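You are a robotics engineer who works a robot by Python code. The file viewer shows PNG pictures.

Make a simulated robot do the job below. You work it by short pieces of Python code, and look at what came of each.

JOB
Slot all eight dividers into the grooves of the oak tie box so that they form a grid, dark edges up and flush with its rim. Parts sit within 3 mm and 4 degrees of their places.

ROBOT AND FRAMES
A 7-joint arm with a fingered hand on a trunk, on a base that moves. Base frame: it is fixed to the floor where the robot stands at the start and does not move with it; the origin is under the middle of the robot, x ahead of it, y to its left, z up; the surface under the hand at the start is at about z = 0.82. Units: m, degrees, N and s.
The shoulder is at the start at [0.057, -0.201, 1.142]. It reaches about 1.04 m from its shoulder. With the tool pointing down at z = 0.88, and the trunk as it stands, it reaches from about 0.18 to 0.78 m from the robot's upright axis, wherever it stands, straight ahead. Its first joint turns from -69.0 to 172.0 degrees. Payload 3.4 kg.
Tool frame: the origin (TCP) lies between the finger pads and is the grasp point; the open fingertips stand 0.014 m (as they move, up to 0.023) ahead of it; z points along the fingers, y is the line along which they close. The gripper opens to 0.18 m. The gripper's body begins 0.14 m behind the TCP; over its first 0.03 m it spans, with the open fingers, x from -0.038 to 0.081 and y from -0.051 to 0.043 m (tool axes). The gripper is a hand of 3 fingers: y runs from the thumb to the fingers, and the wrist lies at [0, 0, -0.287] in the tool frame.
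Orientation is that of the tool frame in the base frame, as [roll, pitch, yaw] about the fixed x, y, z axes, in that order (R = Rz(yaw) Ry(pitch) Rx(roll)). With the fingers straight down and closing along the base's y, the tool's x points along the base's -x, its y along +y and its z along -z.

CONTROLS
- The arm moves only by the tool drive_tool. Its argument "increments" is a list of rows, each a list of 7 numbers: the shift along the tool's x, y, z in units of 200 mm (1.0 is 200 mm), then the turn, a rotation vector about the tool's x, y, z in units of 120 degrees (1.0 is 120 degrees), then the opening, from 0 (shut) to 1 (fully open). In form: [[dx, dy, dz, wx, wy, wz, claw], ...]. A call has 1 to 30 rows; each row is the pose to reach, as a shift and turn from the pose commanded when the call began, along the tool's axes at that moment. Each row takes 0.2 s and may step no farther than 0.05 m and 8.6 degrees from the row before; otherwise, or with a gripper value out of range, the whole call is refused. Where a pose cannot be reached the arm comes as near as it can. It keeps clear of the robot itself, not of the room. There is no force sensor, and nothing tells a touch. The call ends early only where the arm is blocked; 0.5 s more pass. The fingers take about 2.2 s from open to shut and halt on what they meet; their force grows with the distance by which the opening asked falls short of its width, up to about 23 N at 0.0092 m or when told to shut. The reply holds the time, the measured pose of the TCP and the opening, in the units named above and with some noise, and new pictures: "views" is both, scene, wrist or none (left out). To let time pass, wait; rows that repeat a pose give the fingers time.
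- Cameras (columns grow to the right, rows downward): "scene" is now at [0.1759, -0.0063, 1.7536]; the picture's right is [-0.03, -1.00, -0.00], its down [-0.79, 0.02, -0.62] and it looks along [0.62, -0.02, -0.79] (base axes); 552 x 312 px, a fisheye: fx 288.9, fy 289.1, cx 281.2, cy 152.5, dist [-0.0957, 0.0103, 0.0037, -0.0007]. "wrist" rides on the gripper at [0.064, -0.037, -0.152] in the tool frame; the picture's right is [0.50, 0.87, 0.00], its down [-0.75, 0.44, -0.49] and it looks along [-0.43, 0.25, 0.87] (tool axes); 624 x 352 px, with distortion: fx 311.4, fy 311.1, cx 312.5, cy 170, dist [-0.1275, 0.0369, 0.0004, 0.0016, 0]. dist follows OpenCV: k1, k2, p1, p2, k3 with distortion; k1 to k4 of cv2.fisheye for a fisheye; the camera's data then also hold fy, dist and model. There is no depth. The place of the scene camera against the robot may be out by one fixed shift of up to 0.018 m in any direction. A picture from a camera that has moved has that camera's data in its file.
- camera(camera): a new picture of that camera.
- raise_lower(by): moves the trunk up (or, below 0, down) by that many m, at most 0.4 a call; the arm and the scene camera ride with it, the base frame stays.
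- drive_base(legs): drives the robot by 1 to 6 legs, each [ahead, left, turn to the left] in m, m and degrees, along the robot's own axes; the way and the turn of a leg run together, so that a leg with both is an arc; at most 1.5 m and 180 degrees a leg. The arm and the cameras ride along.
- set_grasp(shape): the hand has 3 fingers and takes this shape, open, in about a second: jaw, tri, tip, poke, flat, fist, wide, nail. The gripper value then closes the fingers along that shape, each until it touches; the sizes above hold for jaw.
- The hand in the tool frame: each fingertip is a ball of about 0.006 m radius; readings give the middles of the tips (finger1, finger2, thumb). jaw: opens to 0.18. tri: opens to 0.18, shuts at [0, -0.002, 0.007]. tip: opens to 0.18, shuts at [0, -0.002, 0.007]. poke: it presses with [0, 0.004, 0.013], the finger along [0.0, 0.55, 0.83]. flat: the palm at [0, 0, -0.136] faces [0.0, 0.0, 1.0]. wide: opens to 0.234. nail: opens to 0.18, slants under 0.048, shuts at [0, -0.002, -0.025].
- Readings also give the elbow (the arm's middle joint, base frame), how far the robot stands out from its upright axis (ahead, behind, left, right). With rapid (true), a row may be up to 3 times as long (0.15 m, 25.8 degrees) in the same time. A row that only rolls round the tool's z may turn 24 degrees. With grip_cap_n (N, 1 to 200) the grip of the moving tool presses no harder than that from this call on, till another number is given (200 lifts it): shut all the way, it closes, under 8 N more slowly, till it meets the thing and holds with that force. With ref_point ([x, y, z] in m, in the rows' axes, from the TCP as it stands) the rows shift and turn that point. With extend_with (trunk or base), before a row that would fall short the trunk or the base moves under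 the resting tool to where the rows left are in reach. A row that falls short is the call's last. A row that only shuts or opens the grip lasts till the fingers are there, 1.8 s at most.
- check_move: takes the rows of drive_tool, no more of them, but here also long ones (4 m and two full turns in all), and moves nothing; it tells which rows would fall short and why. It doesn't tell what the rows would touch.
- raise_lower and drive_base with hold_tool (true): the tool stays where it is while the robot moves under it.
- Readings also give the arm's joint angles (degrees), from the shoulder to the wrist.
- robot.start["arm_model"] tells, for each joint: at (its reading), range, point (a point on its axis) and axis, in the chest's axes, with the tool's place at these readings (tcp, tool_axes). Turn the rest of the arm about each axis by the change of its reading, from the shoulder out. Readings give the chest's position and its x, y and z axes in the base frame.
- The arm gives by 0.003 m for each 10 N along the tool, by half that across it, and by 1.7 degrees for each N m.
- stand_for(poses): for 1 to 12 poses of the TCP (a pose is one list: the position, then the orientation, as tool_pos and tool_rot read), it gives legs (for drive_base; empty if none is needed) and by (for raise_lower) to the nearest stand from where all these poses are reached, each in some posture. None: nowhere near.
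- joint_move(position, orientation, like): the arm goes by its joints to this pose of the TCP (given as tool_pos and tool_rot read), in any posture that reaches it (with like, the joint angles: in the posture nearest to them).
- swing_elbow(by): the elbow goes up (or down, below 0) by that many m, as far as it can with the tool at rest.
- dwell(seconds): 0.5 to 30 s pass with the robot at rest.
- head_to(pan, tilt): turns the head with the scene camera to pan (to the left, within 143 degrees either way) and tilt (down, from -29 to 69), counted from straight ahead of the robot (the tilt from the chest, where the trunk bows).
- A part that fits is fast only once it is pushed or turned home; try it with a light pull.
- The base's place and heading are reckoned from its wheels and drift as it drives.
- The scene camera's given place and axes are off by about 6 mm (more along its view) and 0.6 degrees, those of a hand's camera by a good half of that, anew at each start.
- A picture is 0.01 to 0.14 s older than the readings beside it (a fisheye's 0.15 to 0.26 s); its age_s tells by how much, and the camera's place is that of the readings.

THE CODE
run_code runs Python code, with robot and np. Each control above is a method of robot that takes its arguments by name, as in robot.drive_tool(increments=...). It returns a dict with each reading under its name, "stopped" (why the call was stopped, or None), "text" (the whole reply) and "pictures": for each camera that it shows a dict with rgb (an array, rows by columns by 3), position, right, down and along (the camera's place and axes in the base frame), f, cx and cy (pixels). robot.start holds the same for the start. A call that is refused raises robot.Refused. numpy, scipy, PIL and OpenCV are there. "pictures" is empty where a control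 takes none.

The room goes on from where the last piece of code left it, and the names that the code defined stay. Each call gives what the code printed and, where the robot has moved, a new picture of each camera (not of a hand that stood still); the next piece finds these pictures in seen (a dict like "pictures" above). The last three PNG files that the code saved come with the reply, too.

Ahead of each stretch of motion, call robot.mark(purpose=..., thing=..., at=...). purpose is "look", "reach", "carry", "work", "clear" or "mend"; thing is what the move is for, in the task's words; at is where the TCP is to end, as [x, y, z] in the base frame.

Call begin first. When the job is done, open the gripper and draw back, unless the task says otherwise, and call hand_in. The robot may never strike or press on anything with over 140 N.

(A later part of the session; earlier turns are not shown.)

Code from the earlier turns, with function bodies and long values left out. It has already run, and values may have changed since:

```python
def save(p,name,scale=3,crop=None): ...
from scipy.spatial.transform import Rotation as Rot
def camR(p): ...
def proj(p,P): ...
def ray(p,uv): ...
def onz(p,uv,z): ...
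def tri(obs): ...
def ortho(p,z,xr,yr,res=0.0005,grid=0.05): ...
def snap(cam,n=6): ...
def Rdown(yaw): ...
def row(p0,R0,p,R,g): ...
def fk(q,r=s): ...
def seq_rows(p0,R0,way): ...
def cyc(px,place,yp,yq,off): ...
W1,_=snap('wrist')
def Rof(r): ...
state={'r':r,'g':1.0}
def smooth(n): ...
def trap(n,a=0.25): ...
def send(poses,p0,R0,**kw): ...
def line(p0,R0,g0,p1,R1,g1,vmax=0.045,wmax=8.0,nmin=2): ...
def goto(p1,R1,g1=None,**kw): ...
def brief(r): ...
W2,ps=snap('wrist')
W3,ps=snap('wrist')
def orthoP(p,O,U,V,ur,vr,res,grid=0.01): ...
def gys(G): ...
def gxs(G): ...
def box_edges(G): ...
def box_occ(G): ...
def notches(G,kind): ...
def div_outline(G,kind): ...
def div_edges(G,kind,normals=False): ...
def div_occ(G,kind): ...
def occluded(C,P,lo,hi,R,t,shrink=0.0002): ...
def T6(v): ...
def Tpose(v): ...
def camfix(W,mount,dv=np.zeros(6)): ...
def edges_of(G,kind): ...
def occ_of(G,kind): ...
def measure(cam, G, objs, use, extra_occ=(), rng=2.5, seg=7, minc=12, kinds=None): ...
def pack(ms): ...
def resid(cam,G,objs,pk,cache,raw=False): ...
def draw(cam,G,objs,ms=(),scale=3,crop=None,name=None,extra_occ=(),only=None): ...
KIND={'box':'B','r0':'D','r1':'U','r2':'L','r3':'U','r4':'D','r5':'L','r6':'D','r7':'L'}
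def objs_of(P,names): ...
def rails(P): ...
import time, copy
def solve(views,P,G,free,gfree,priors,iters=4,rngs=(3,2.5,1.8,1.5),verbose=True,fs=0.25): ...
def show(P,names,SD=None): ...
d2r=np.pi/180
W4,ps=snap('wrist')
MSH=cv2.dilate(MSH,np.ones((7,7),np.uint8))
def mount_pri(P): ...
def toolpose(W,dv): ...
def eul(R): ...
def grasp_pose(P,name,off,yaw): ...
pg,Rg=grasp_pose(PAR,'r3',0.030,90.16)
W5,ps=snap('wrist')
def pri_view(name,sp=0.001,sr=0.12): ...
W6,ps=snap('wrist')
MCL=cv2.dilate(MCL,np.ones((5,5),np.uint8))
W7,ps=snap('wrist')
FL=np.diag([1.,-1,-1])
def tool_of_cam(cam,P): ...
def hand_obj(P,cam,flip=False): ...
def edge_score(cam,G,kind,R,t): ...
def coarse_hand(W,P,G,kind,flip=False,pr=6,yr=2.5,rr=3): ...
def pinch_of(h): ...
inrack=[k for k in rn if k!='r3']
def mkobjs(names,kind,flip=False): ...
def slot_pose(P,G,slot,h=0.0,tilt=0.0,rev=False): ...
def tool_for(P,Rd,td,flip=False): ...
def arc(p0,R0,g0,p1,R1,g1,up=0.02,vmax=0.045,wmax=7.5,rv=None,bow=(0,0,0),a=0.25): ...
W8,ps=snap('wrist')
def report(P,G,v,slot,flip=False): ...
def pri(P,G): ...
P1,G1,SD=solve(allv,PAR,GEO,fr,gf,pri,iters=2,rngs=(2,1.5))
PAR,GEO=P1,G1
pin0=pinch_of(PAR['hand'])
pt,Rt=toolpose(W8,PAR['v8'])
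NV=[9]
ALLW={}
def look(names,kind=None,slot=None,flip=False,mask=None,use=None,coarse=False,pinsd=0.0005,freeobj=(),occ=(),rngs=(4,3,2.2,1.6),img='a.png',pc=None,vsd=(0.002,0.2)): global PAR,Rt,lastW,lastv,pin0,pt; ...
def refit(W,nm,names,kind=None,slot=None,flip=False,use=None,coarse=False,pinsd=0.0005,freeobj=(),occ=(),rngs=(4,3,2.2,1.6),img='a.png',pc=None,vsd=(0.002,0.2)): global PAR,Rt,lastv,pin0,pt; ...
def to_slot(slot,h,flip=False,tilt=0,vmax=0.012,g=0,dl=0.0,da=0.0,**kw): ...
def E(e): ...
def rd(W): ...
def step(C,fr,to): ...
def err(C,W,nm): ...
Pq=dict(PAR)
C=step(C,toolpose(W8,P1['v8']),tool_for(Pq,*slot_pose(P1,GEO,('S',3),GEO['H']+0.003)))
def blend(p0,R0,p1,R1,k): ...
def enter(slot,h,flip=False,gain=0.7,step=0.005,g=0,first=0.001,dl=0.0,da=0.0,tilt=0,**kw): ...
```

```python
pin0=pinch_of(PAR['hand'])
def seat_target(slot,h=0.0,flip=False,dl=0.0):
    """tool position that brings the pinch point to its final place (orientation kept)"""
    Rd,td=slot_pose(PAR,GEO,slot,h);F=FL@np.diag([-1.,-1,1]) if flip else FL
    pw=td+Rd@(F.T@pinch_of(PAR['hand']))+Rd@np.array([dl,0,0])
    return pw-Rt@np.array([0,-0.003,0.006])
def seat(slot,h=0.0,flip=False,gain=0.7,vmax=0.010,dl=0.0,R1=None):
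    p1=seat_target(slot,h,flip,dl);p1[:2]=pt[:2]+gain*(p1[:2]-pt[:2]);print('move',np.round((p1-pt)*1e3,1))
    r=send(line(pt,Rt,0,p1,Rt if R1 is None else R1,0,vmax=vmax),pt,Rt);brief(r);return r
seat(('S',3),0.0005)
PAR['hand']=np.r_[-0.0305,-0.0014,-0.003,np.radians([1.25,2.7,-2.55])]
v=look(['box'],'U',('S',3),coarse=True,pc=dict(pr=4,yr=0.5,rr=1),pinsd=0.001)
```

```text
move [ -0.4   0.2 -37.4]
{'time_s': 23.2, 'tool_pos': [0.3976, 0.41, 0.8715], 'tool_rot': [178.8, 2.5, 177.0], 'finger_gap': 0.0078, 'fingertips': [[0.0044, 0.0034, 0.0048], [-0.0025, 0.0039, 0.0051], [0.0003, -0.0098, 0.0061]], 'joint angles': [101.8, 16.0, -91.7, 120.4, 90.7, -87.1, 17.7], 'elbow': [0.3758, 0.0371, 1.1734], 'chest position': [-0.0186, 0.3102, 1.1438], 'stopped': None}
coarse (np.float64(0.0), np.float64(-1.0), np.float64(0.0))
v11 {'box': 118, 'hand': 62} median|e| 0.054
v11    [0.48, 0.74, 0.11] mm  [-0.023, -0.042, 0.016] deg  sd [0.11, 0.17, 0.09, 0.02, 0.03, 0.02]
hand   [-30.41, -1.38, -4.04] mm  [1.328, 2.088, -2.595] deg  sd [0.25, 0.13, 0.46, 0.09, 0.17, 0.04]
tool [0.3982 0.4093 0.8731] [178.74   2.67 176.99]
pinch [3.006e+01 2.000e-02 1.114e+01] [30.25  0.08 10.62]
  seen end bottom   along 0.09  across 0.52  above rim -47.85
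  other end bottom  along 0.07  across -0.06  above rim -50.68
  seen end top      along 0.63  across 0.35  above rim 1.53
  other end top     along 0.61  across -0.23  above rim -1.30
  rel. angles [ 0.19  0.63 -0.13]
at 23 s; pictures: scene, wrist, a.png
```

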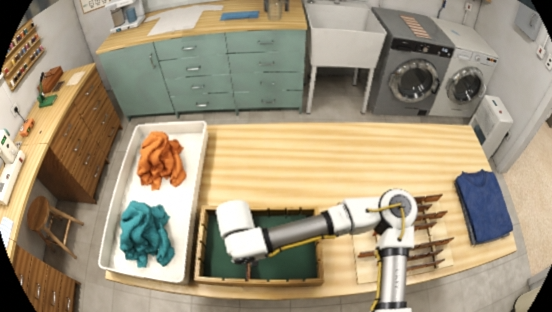

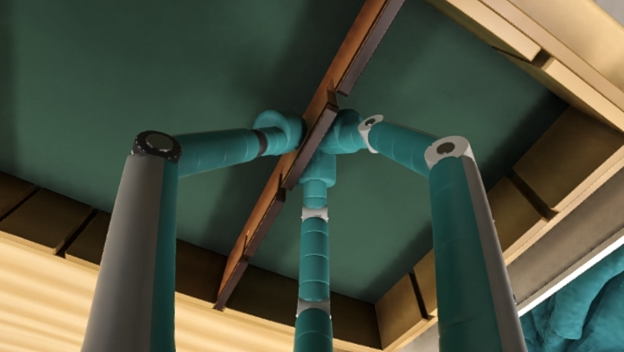

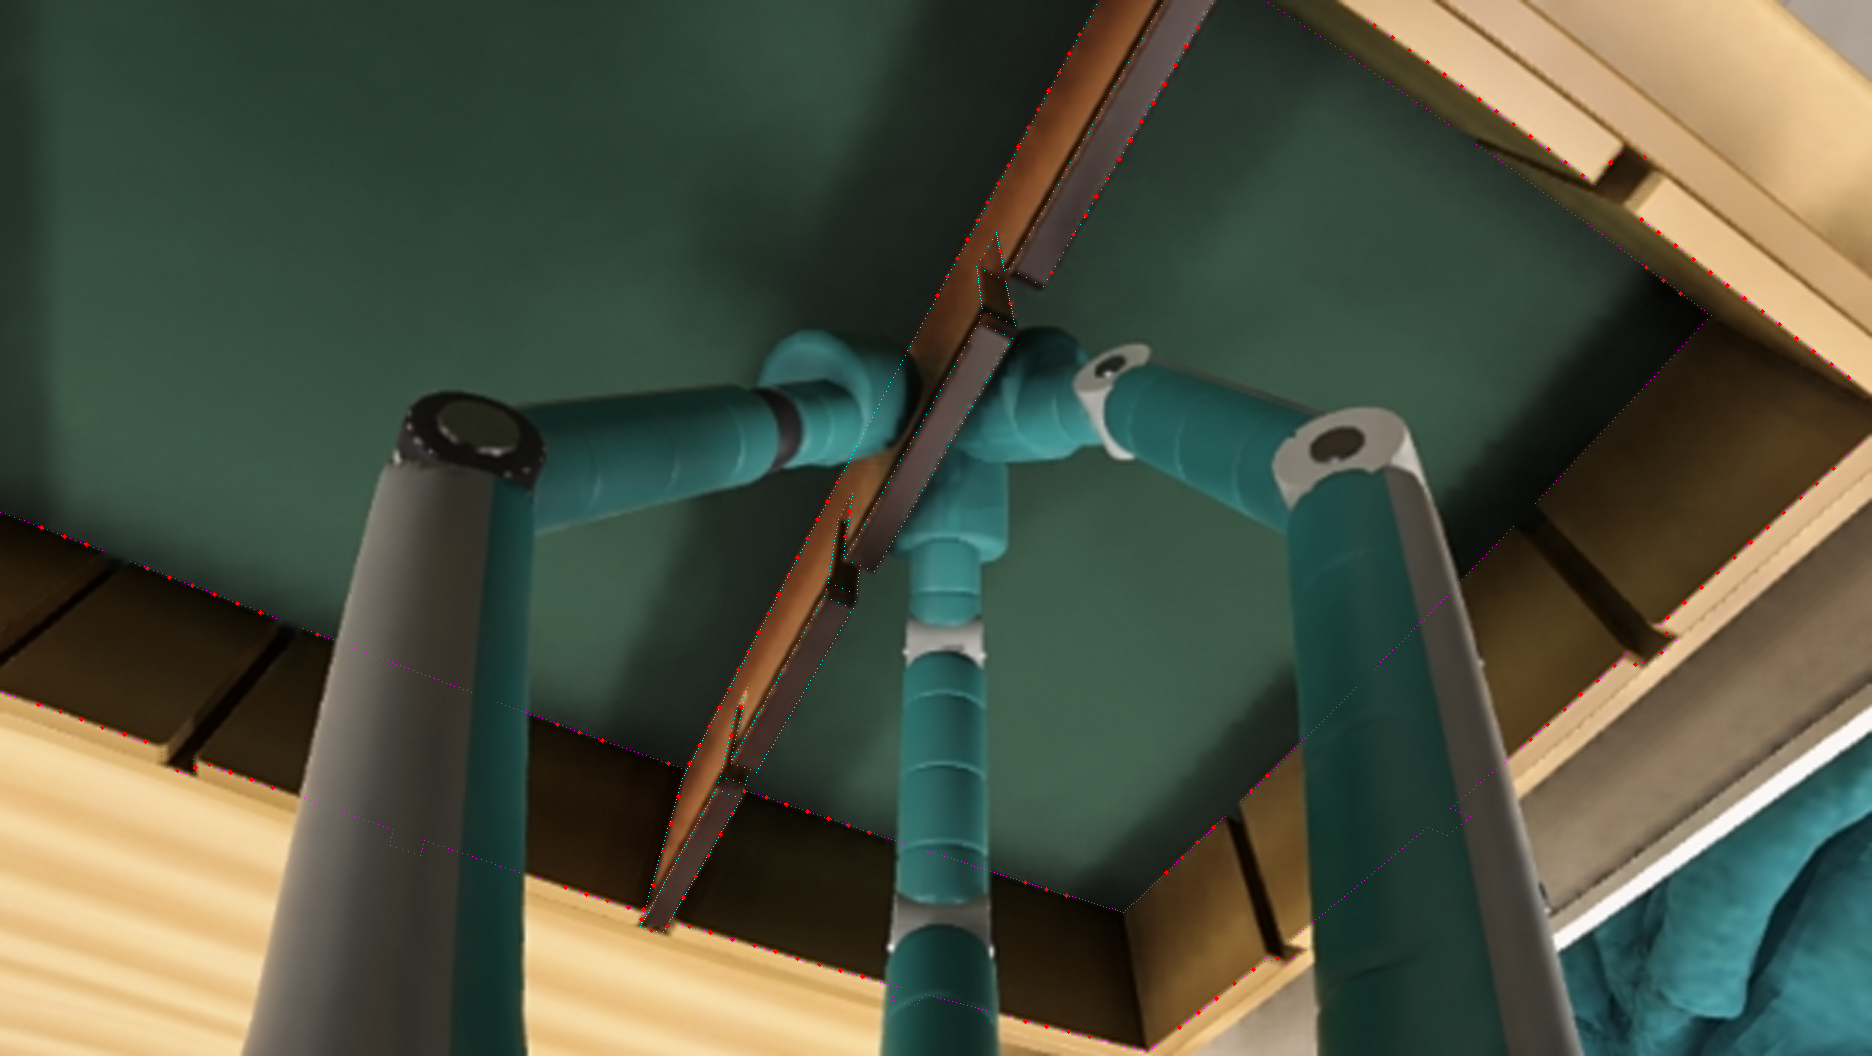

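```python
def flow(p0,R0,p1,R1,g0,g1,lift=0.025,h1=0.06,h2=0.05,rv=None,vmax=0.046,wmax=7.8,acc=0.012,v0=0.008,bow=(0,0,0),vlift=0.02):
    """straight lift, then a Bezier that ends going down; timed with limited speed and acceleration"""
    if rv is None: rv=Rot.from_matrix(R0.T@R1).as_rotvec()
    a=p0+[0,0,lift];u=np.linspace(0,1,400)[:,None]
    B=(1-u)**3*a+3*u*(1-u)**2*(a+[0,0,h1])+3*u*u*(1-u)*(p1+[0,0,h2])+u**3*p1
    w=(3*u*u-2*u**3)[:,0];B=B+np.array(bow)*np.sin(np.pi*w)[:,None]
    nl=40 if lift>0 else 0
    Pp=np.vstack([p0+np.outer(np.linspace(0,lift,nl,endpoint=False),[0,0,1]),B]);w=np.r_[np.zeros(nl),w]
    ds=np.maximum(np.linalg.norm(np.diff(Pp,axis=0),axis=1),np.diff(w)*np.degrees(np.linalg.norm(rv))/wmax*vmax)+1e-9
    sl=np.r_[0,np.cumsum(ds)]
    vel=np.minimum.reduce([np.full(len(sl),vmax),np.sqrt(v0**2+2*acc*sl),np.sqrt(0.006**2+2*acc*(sl[-1]-sl)),np.sqrt(vlift**2+2*acc*np.maximum(0,sl-lift))])
    T=np.r_[0,np.cumsum(ds/((vel[1:]+vel[:-1])/2))];n=int(np.ceil(T[-1]));tt=np.arange(1,n+1)*T[-1]/n
    ww=np.interp(tt,T,w);PP=np.stack([np.interp(tt,T,Pp[:,k]) for k in range(3)],1)
    return [(PP[i],R0@Rot.from_rotvec(rv*ww[i]).as_matrix(),g0+(g1-g0)*min(1,ww[i]*2)) for i in range(n)]
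GZ=-0.0035;GY=-0.0036
def leave_and_reach(name,off,yaw,what,gopen=0.11,rv=None,bow=(0,0,0)):
    robot.mark(purpose="clear",thing="divider just seated",at=[float(x) for x in pt+[0,0,0.03]])
    r=robot.drive_tool(increments=[[0,0,0,0,0,0,gopen]]);state['r']=r;state['g']=gopen;print('released',r['finger_gap'],r['fingertips'])
    pg,Rg=grasp_pose(PAR,name,off,yaw)
    robot.mark(purpose="reach",thing=what,at=[float(x) for x in pg])
    path=flow(pt,Rt,pg+[0,0,0.035],Rg,gopen,0.14,rv=rv,bow=bow)
    c=robot.check_move(increments=[row(pt,Rt,*q) for q in path])['text'];print(len(path),c.split('\n')[0])
    assert 'every row' in c
    r=send(path,pt,Rt);brief(r)
KIND['s3']='U';PAR['s3']=np.r_[slot_pose(PAR,GEO,('S',3))[1],0,0,np.pi+PAR['box'][5]]
leave_and_reach('r1',0.016,90.12,"second short divider (notches up)")
v=look(inrack,mask=MSH,occ=rails(PAR))
Rd,td=Tpose(PAR['r1']); print(Rt.T@(td-pt), eul(Rt.T@Rd))
```

```text
released 0.0202 [[0.0136, 0.0077, 0.0072], [-0.0142, 0.0093, 0.0071], [-0.0006, -0.0165, 0.007]]
16 every row is in reach
{'time_s': 28.4, 'tool_pos': [0.3481, -0.1329, 0.9045], 'tool_rot': [180.0, -0.1, 90.4], 'finger_gap': 0.0251, 'fingertips': [[0.0172, 0.0102, 0.0073], [-0.0175, 0.0092, 0.0068], [0.0, -0.0188, 0.0073]], 'joint angles': [102.7, 92.6, -85.6, 131.6, 96.2, -97.6, 39.3], 'elbow': [0.0143, -0.2763, 1.1463], 'chest position': [-0.0217, 0.3045, 1.1439], 'stopped': None}
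v12 {'r1': 55, 'r5': 60, 'r7': 30, 'r0': 45, 'r4': 57, 'r2': 46, 'r6': 28} median|e| 0.149
v12    [1.13, 0.21, 0.66] mm  [-0.035, -0.016, -0.006] deg  sd [0.05, 0.11, 0.08, 0.02, 0.02, 0.01]
tool [ 0.3494 -0.1314  0.9055] [ 1.7994e+02 -1.1000e-01  9.0430e+01]
[-0.01546134 -0.00613881  0.02968449] [-1.7993e+02 -1.1000e-01  3.1000e-01]
at 28 s; pictures: scene, wrist, a.png
```

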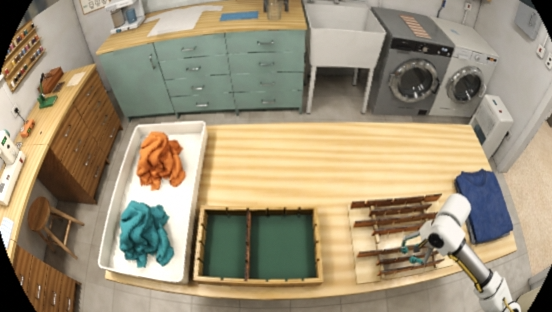

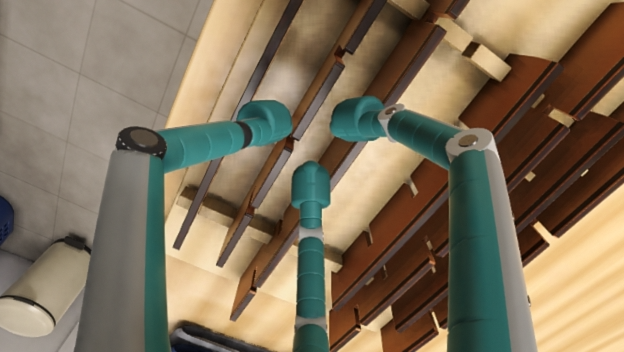

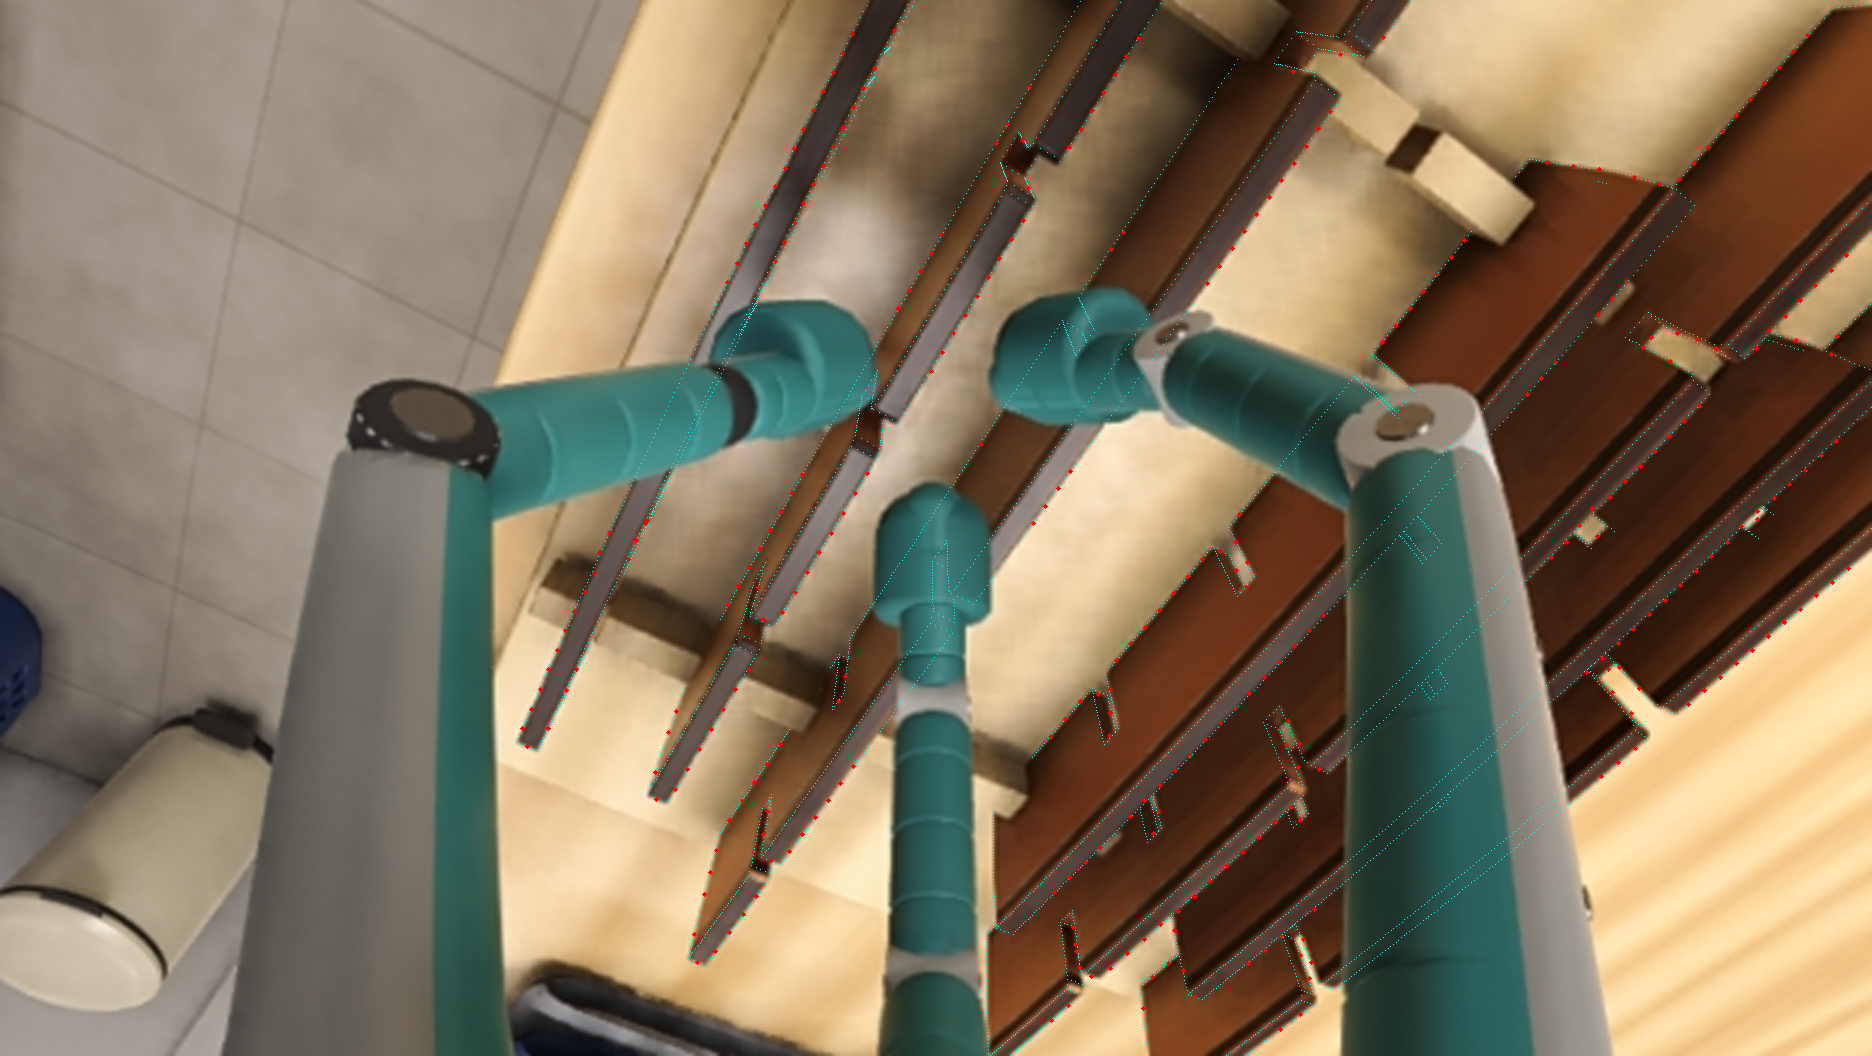

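```python
def grab(name,off,yaw,gain=0.85):
    global pin0
    pg,Rg=grasp_pose(PAR,name,off,yaw)
    pa,Ra=blend(pt,Rt,np.r_[pg[:2],pt[2]],Rg,gain);dz=pg[2]-pt[2]
    path=[(pa+[0,0,dz*u],Ra,0.125) for u in (0.2,0.5,0.8,1.0)]
    path+=[(path[-1][0],Ra,0.07),(path[-1][0],Ra,0.0)]
    r=send(path,pt,Rt);brief(r)
def look_grabbed(name,flip=False):
    global pin0
    v=look(inrack,mask=MCL,occ=rails(PAR),use=inrack,freeobj=[name])
    Rd,td=Tpose(PAR[name]);F=FL@np.diag([-1.,-1,1]) if flip else FL
    td=np.r_[td[:2],0.8758]
    PAR['hand']=np.r_[Rt.T@(td-pt),Rot.from_matrix(Rt.T@Rd@F.T).as_euler('xyz')];show(PAR,['hand'])
    pin0=pinch_of(PAR['hand'])
grab('r1',0.016,90.12)
look_grabbed('r1')
```

```text
{'time_s': 30.8, 'tool_pos': [0.3478, -0.1309, 0.872], 'tool_rot': [-179.9, 0.0, 90.0], 'finger_gap': 0.0077, 'fingertips': [[0.0085, 0.0045, 0.0054], [-0.0031, 0.0029, 0.0076], [0.0007, -0.0116, 0.0067]], 'joint angles': [99.1, 93.2, -87.9, 132.4, 92.4, -93.1, 39.6], 'elbow': [0.0094, -0.2759, 1.1411], 'chest position': [-0.0216, 0.3045, 1.1439], 'stopped': None}
v13 {'r1': 65, 'r5': 41, 'r7': 19, 'r0': 36, 'r4': 65, 'r2': 62, 'r6': 19} median|e| 0.142
v13    [0.56, 0.21, 0.04] mm  [0.017, -0.057, -0.041] deg  sd [0.04, 0.14, 0.07, 0.03, 0.02, 0.02]
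r1     [343.13, -146.57, 875.6] mm  [0.157, 0.115, 90.051] deg  sd [0.09, 0.17, 0.37, 0.08, 0.16, 0.04]
tool [ 0.3486 -0.1306  0.8733] [ 1.7996e+02 -1.0000e-01  8.9970e+01]
hand   [-15.96, -5.41, -2.56] mm  [0.198, -0.216, -0.084] deg
at 31 s; pictures: scene, wrist, a.png
```

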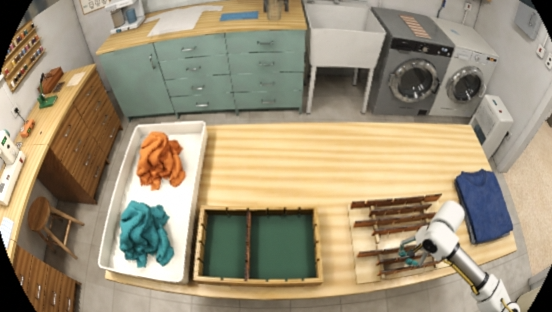

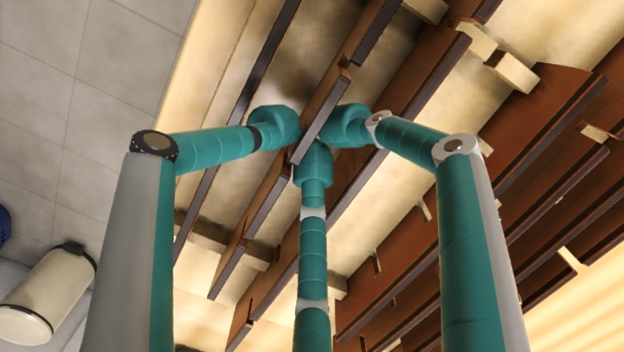

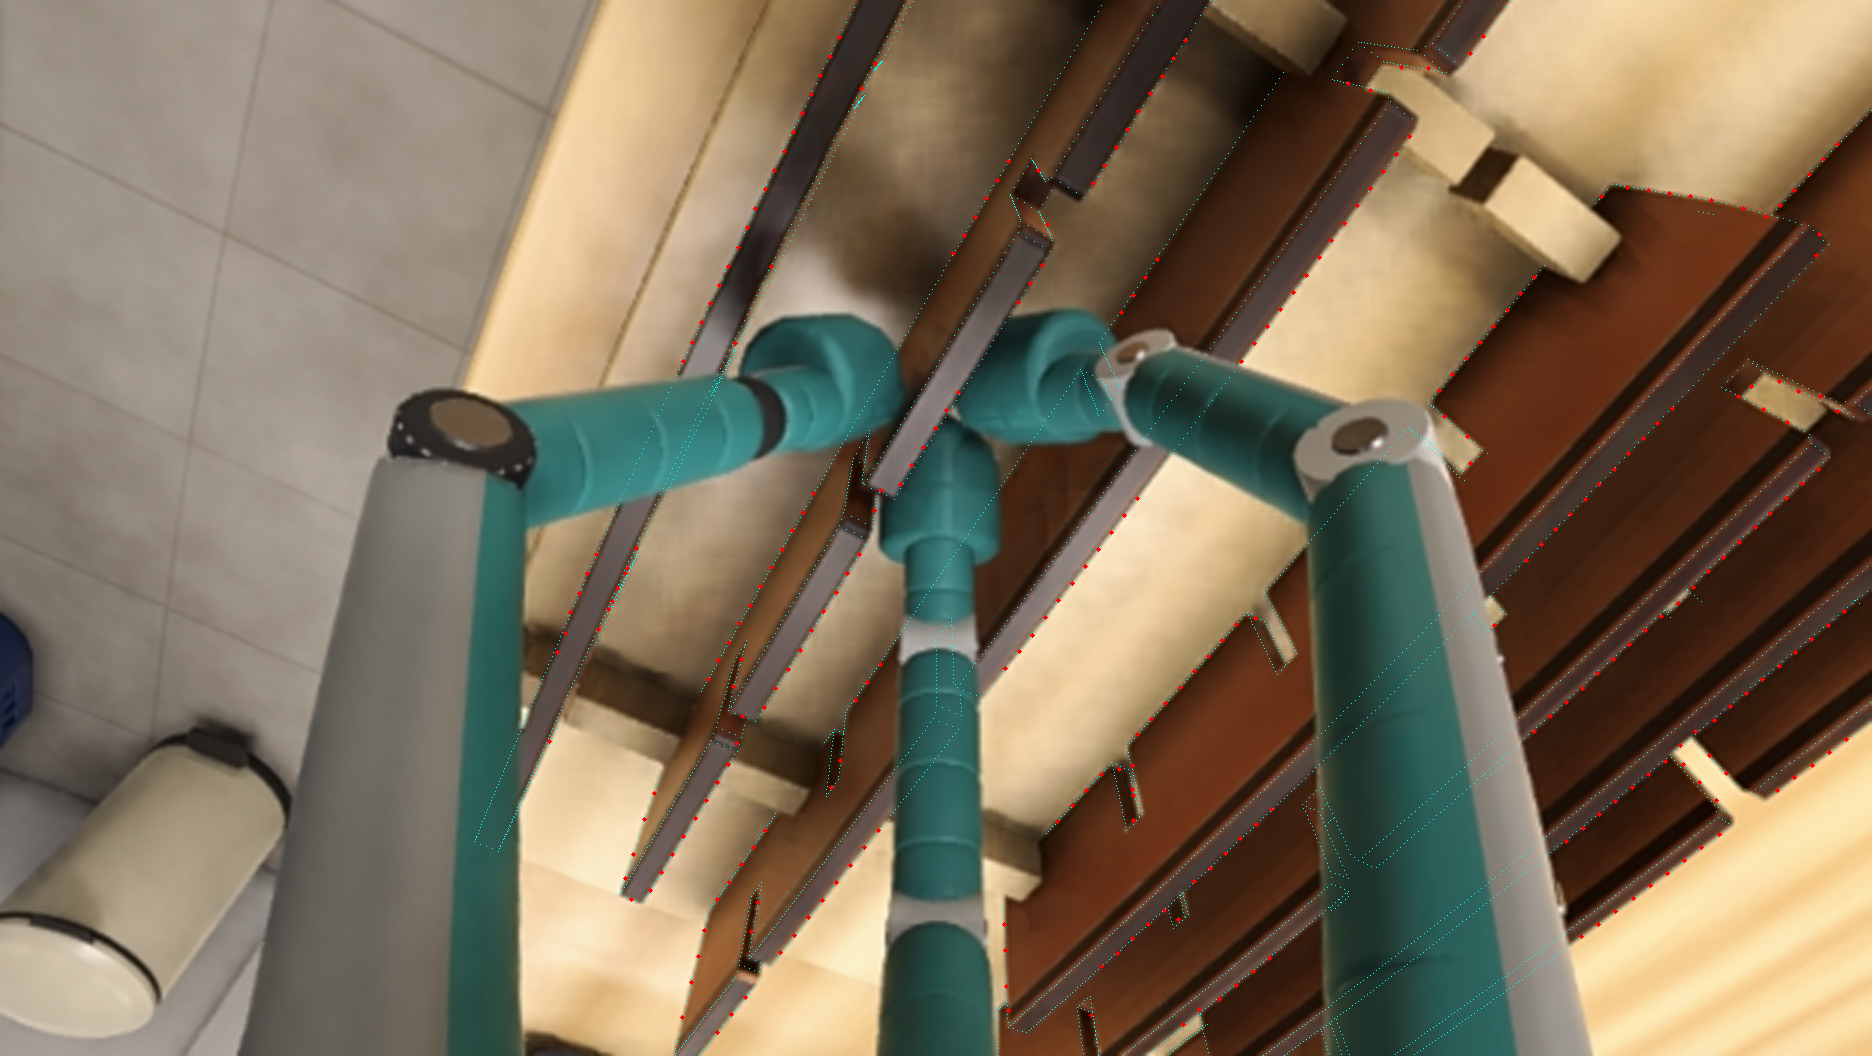

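```python
Wq,ps=snap('wrist',3);print(ps[-1]['text'],{k:v for k,v in ps[-1].items() if k not in('pictures','text')})
a=np.hstack([x['rgb'][80:220,220:420] for x in (W6,lastW,Wq)]);save(a,'a.png',3)
```

```text
taken {'stopped': None, 'taken': ''}
at 31 s; pictures: a.png
```

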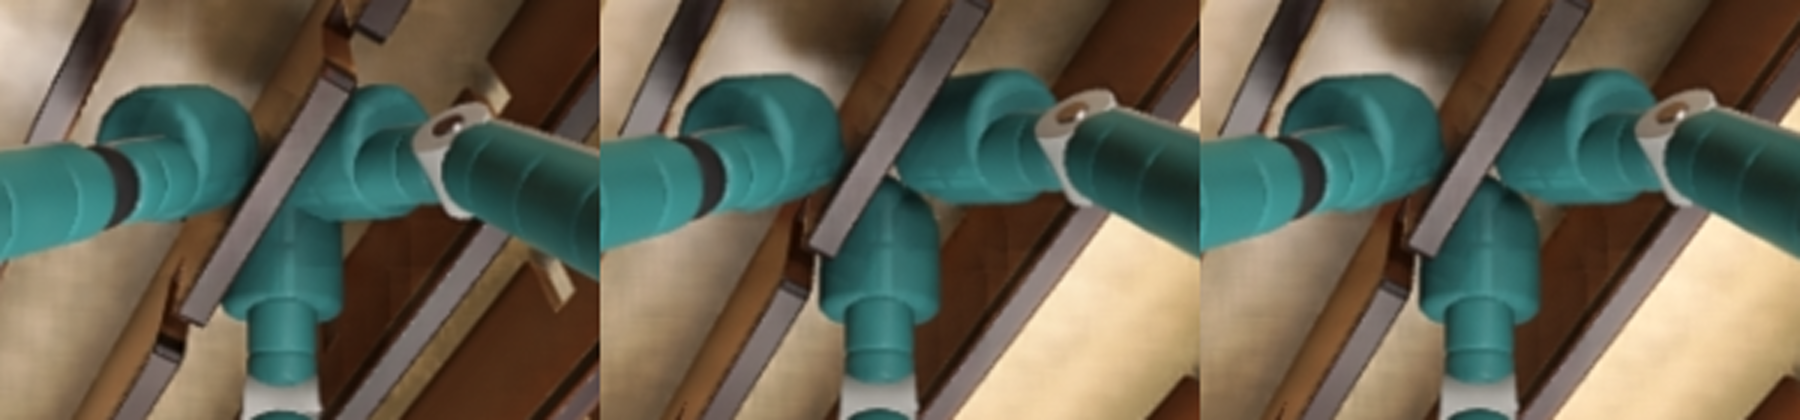

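```python
r=robot.drive_tool(increments=[[0,-0.0015/0.2,0.0005/0.2,0,0,0,0.0]]*2); state['r']=r; brief(r)
look_grabbed('r1')
a=np.hstack([x['rgb'][80:220,220:420] for x in (W6,Wq,lastW)]);save(a,'a.png',3)
```

```text
{'time_s': 31.4, 'tool_pos': [0.3472, -0.1318, 0.872], 'tool_rot': [180.0, 0.0, 89.9], 'finger_gap': 0.009, 'fingertips': [[0.0048, 0.0042, 0.0051], [-0.0016, 0.0023, 0.0053], [0.0006, -0.009, 0.0059]], 'joint angles': [99.0, 93.4, -87.9, 132.7, 92.3, -93.0, 39.7], 'elbow': [0.0111, -0.275, 1.1453], 'chest position': [-0.0216, 0.3045, 1.1439], 'stopped': None}
v14 {'r1': 57, 'r5': 42, 'r7': 18, 'r0': 49, 'r4': 65, 'r2': 64, 'r6': 19} median|e| 0.161
v14    [1.47, 1.53, -1.06] mm  [-0.076, -0.135, 0.002] deg  sd [0.04, 0.14, 0.09, 0.03, 0.02, 0.02]
r1     [344.31, -146.26, 875.85] mm  [0.932, -0.077, 90.189] deg  sd [0.09, 0.13, 0.35, 0.08, 0.15, 0.04]
tool [ 0.3476 -0.1304  0.8723] [ 1.7988e+02 -2.0000e-02  8.9870e+01]
hand   [-15.89, -3.2, -3.49] mm  [1.048, 0.062, -0.323] deg
at 31 s; pictures: scene, wrist, a.png
```

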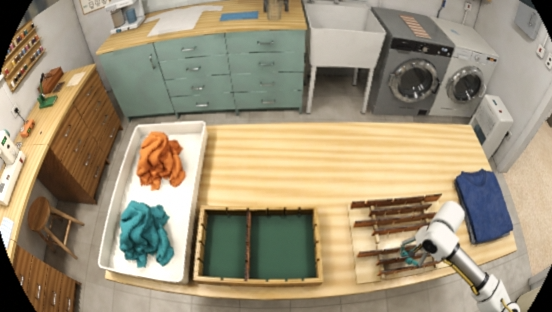

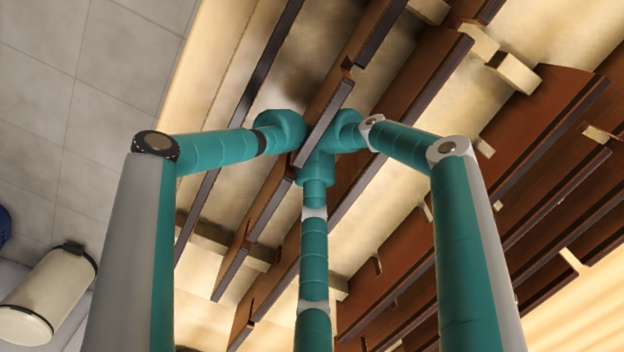

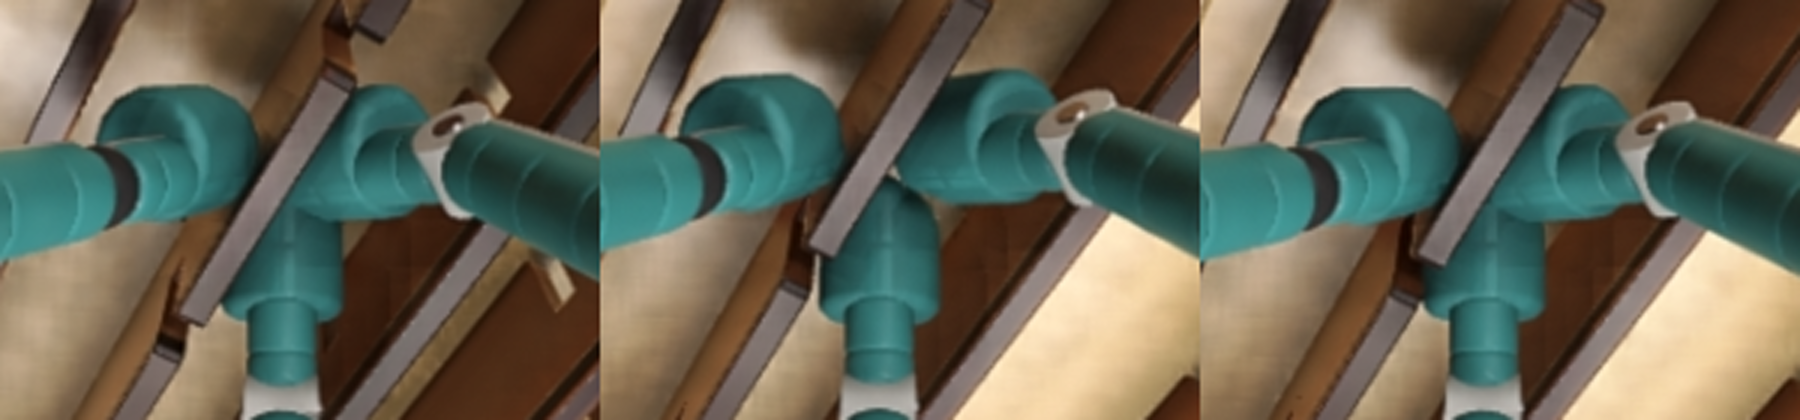

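```python
def carry(slot,what,guess,flip=False,hov=0.018,rv=None,bow=(0,0,0),lift=0.058):
    global inrack
    Rh,th=Tpose(PAR['hand']);piv=np.array([0,-0.003,0.006]);Rg=E(guess)
    PAR['hand']=np.r_[piv-Rg@(pin0*[1,0,1]),np.radians(guess)]
    p1,R1=tool_for(PAR,*slot_pose(PAR,GEO,slot,GEO['H']+hov),flip)
    robot.mark(purpose="carry",thing=what,at=[float(x) for x in p1-[0,0,GEO['H']+hov]])
    if rv=='long':
        rv=Rot.from_matrix(Rt.T@R1).as_rotvec()
        if rv[2]>0: rv=rv-2*np.pi*rv/np.linalg.norm(rv)
    path=flow(pt,Rt,p1,R1,0,0,lift=lift,h1=0.04,h2=0.03,rv=rv,bow=bow,vlift=0.018,v0=0.005,acc=0.010)
    c=robot.check_move(increments=[row(pt,Rt,*q) for q in path[:30]])['text'];print(len(path),c.split('\n')[0])
    assert 'every row' in c and len(path)<=30
    r=send(path,pt,Rt);brief(r)
carry(('S',1),"second short divider (notches up)",[1.2,1.3,-1.5])
inrack.remove('r1'); inbox=['box','s3']
pin0[1]=0
v=look(inbox,'U',('S',1),coarse=True,use=['box','s3'],freeobj=['s3'],pc=dict(pr=4,yr=3,rr=2))
```

```text
18 every row is in reach
{'time_s': 35.5, 'tool_pos': [0.4105, 0.2855, 0.9426], 'tool_rot': [178.7, 0.9, 178.5], 'finger_gap': 0.0089, 'fingertips': [[0.0048, 0.0032, 0.0051], [-0.0015, 0.0029, 0.0054], [-0.0003, -0.0087, 0.0046]], 'joint angles': [107.5, 34.3, -85.0, 127.4, 102.0, -92.4, 5.7], 'elbow': [0.3296, -0.0757, 1.2046], 'chest position': [-0.019, 0.3087, 1.1423], 'stopped': None}
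coarse (np.float64(1.0), np.float64(1.0), np.float64(-2.0))
v15 {'s3': 56, 'box': 130, 'hand': 63} median|e| 0.070
v15    [-1.29, 0.0, -0.14] mm  [-0.001, 0.014, -0.085] deg  sd [0.15, 0.16, 0.14, 0.03, 0.03, 0.02]
hand   [-16.15, -2.07, -3.06] mm  [1.793, 1.747, -3.553] deg  sd [0.15, 0.07, 0.27, 0.07, 0.14, 0.03]
s3     [428.12, 405.98, 878.01] mm  [-0.216, 0.174, 179.597] deg  sd [0.14, 0.28, 0.36, 0.15, 0.23, 0.17]
tool [0.4098 0.2853 0.9435] [178.71   1.01 178.43]
pinch [15.89  0.37  9.54] [15.88  0.    9.5 ]
  seen end bottom   along 3.19  across -4.60  above rim 17.52
  other end bottom  along 2.98  across 5.48  above rim 20.47
  seen end top      along 2.64  across -5.11  above rim 66.89
  other end top     along 2.42  across 4.97  above rim 69.85
  rel. angles [ 0.57 -0.66  2.26]
at 36 s; pictures: scene, wrist, a.png
```

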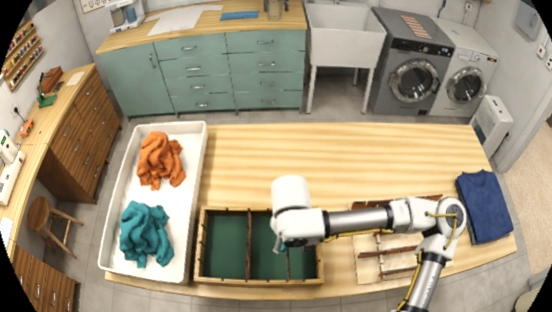

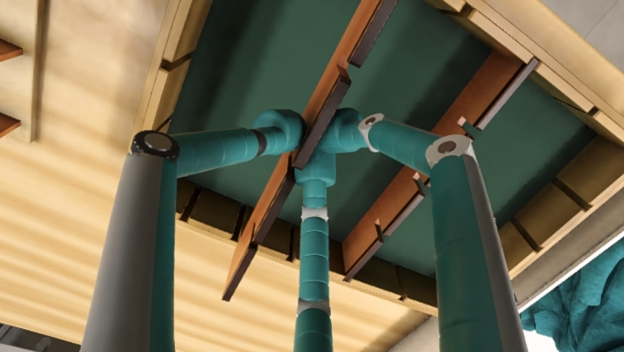

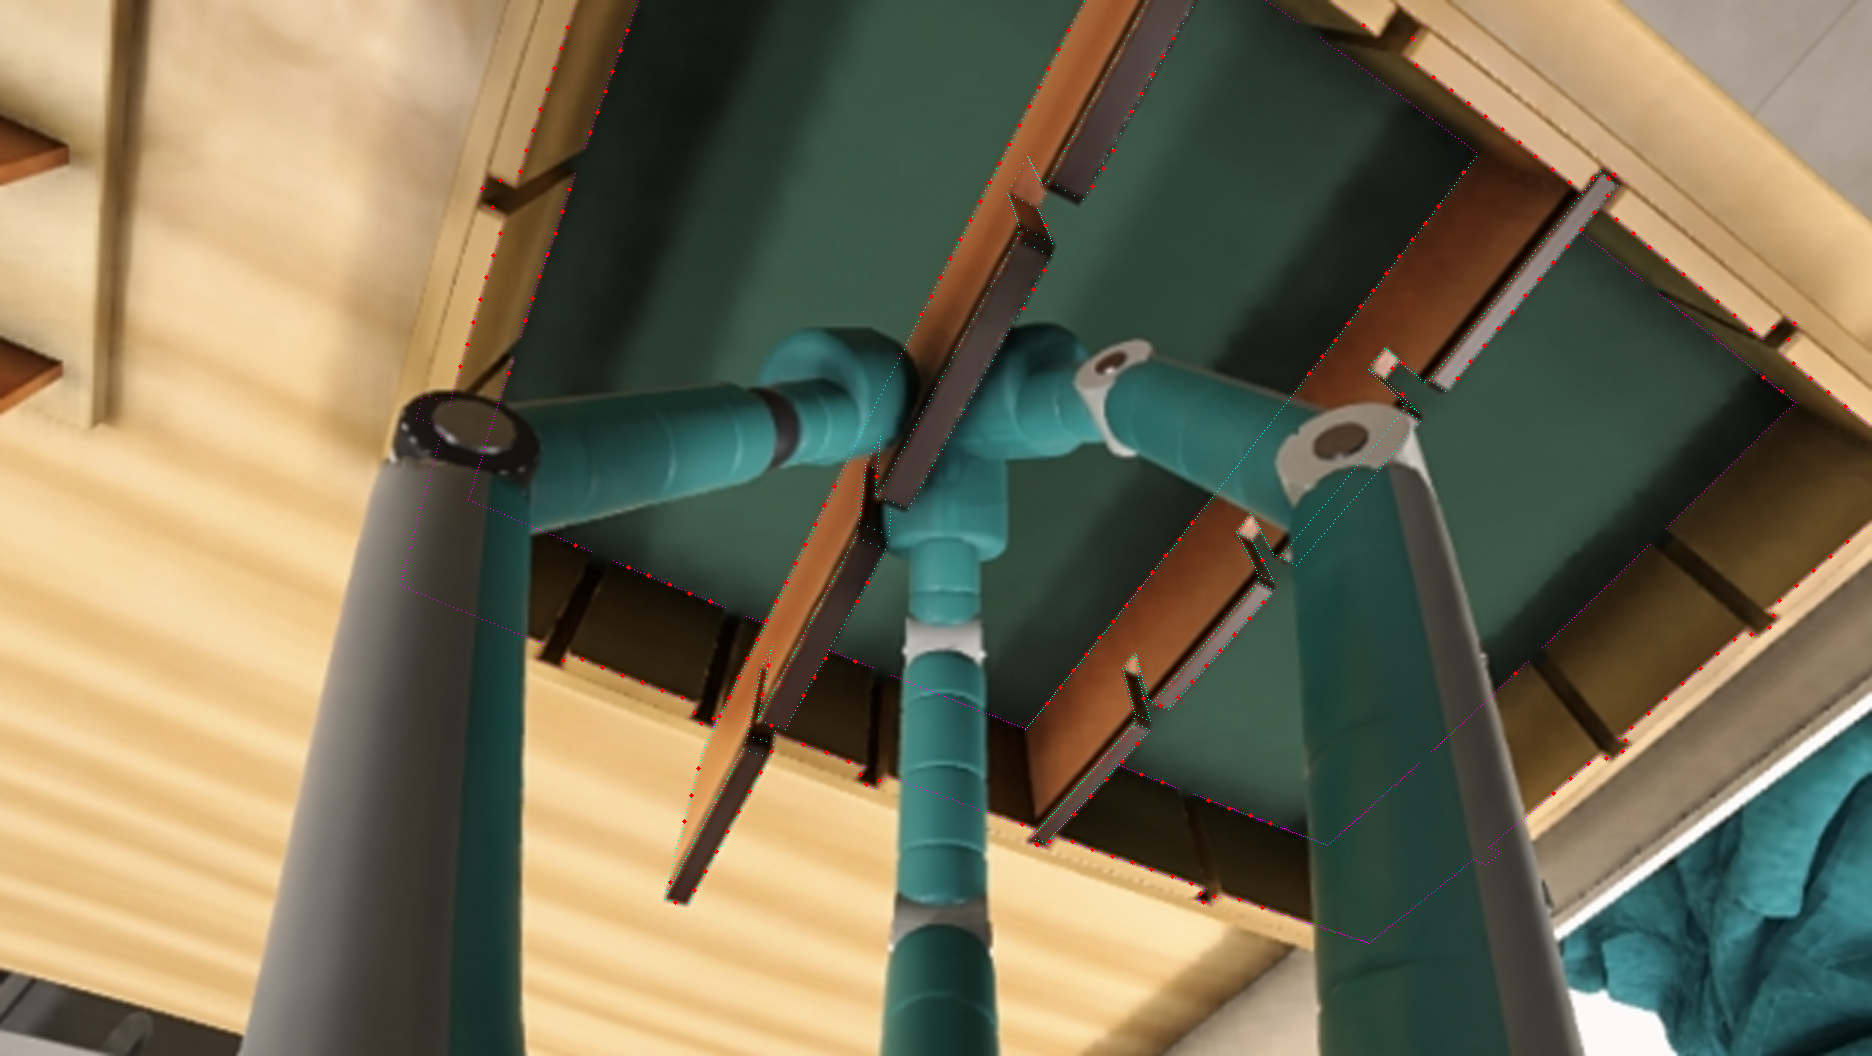

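```python
pin0=pinch_of(PAR['hand'])
to_slot(('S',1),GEO['H']+0.003)
v=look(inbox,'U',('S',1),use=inbox)
```

```text
{'time_s': 36.5, 'tool_pos': [0.4146, 0.2854, 0.9256], 'tool_rot': [177.9, 1.7, 176.2], 'finger_gap': 0.0089, 'fingertips': [[0.0048, 0.0032, 0.0051], [-0.0015, 0.0029, 0.0054], [-0.0003, -0.0087, 0.0046]], 'joint angles': [105.8, 34.9, -86.3, 128.3, 98.7, -90.8, 7.9], 'elbow': [0.3273, -0.08, 1.1912], 'chest position': [-0.0191, 0.3086, 1.1423], 'stopped': None}
v16 {'s3': 51, 'box': 124, 'hand': 63} median|e| 0.062
v16    [-0.89, 1.15, 0.97] mm  [-0.0, -0.032, -0.006] deg  sd [0.12, 0.08, 0.06, 0.02, 0.02, 0.02]
hand   [-16.13, -2.13, -3.07] mm  [1.714, 1.758, -3.579] deg  sd [0.15, 0.07, 0.27, 0.07, 0.13, 0.03]
tool [0.4134 0.2851 0.9263] [177.96   1.69 176.17]
pinch [15.87  0.43  9.55] [15.89  0.37  9.54]
  seen end bottom   along -0.97  across 0.54  above rim 2.13
  other end bottom  along -0.97  across 0.75  above rim 1.88
  seen end top      along -0.93  across 0.73  above rim 51.51
  other end top     along -0.93  across 0.94  above rim 51.26
  rel. angles [-0.22  0.06  0.05]
at 37 s; pictures: scene, wrist, a.png
```

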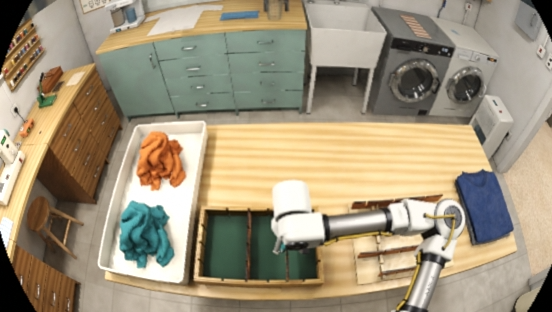

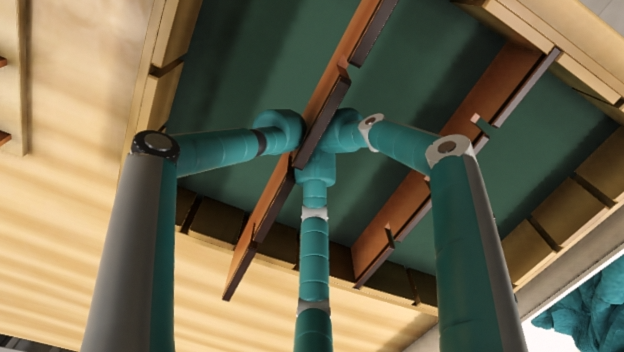

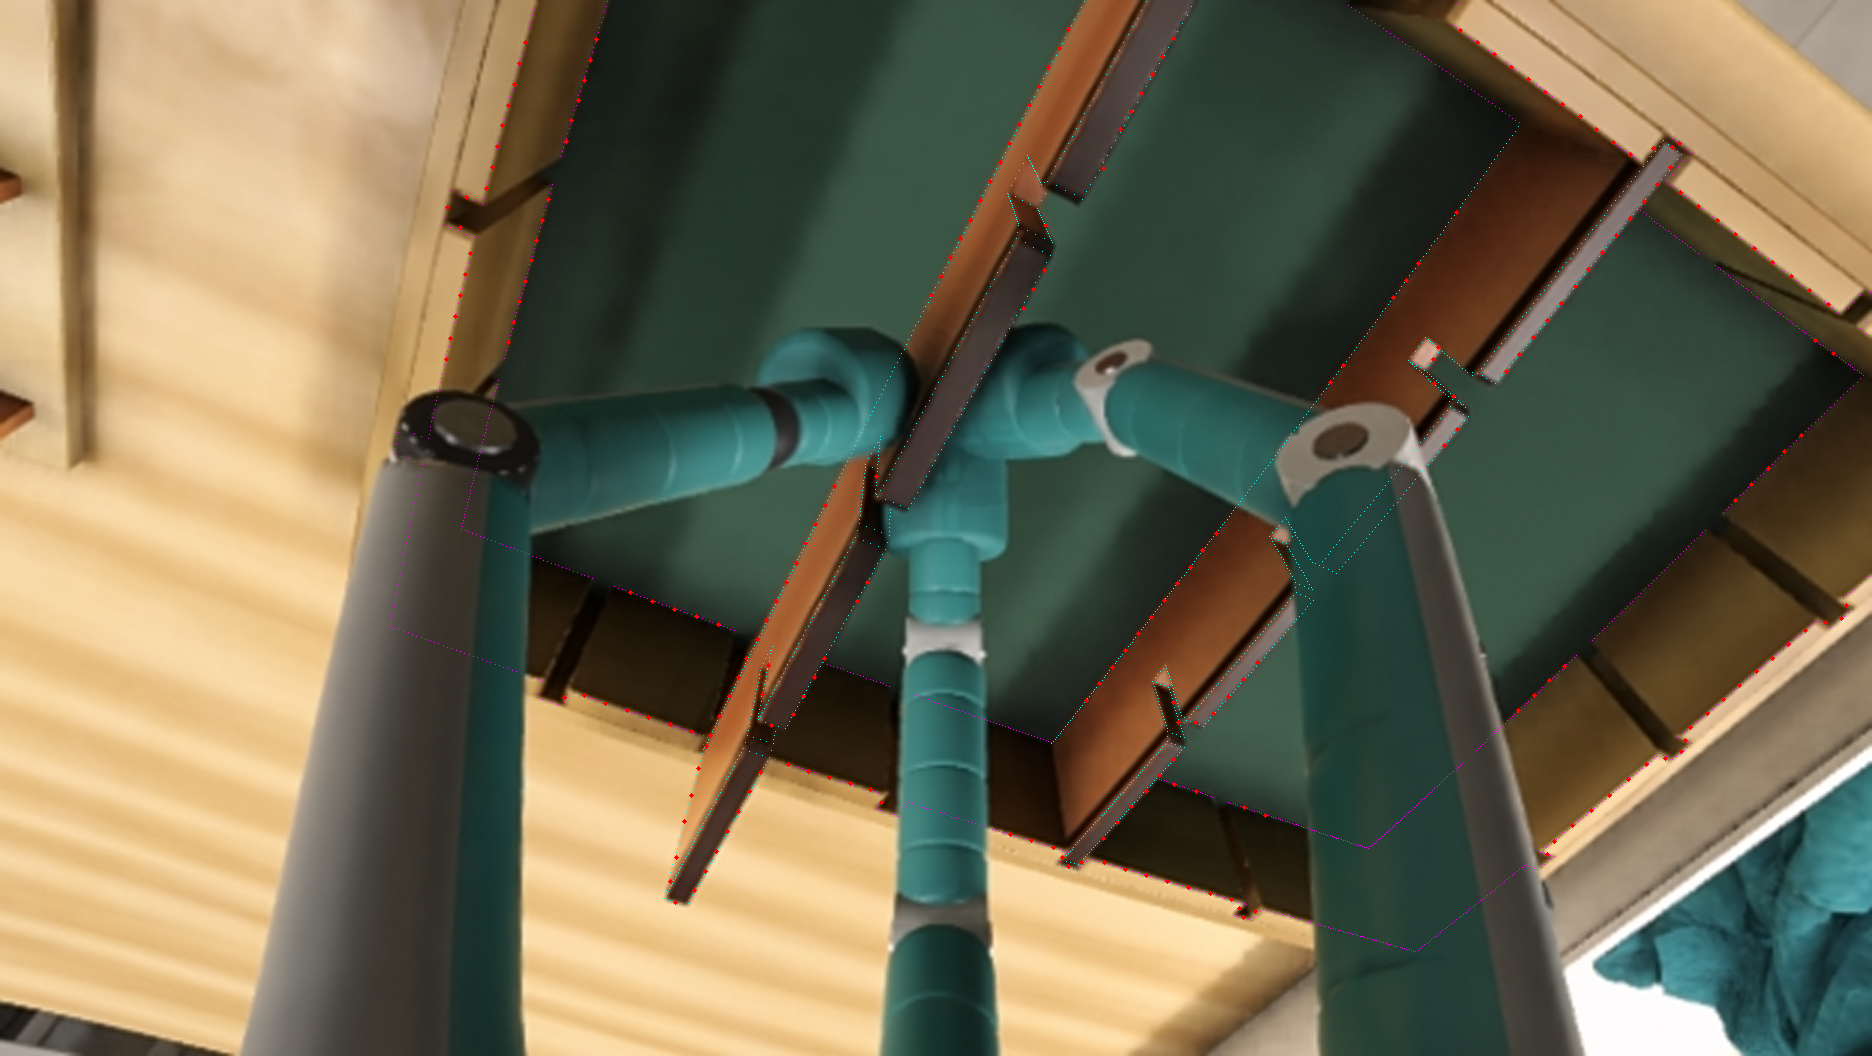

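```python
enter(('S',1),0.022,step=0.006,gain=0.7)
v=look(inbox,'U',('S',1),use=inbox,coarse=True,pc=dict(pr=4,yr=0.75,rr=1))
```

```text
{'time_s': 38.2, 'tool_pos': [0.4106, 0.2857, 0.8986], 'tool_rot': [177.9, 1.6, 176.2], 'finger_gap': 0.0089, 'fingertips': [[0.0048, 0.0032, 0.0051], [-0.0013, 0.0043, 0.0055], [-0.0003, -0.0087, 0.0046]], 'joint angles': [103.1, 34.9, -88.3, 129.4, 94.8, -89.3, 8.8], 'elbow': [0.3308, -0.0793, 1.1752], 'chest position': [-0.0191, 0.3086, 1.1423], 'stopped': None}
coarse (np.float64(0.0), np.float64(0.0), np.float64(0.0))
v17 {'s3': 41, 'box': 117, 'hand': 57} median|e| 0.070
v17    [0.14, 0.3, 0.56] mm  [0.037, -0.029, 0.083] deg  sd [0.1, 0.07, 0.05, 0.01, 0.02, 0.02]
hand   [-16.15, -2.11, -3.12] mm  [1.908, 1.67, -3.609] deg  sd [0.18, 0.07, 0.27, 0.07, 0.13, 0.03]
tool [0.411  0.2865 0.8978] [177.94   1.68 176.06]
pinch [15.9   0.44  9.58] [15.89  0.37  9.54]
  seen end bottom   along 1.35  across -0.48  above rim -26.12
  other end bottom  along 1.35  across -0.64  above rim -26.76
  seen end top      along 1.48  across -0.45  above rim 23.26
  other end top     along 1.48  across -0.60  above rim 22.63
  rel. angles [-0.04  0.14 -0.03]
at 38 s; pictures: scene, wrist, a.png
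```

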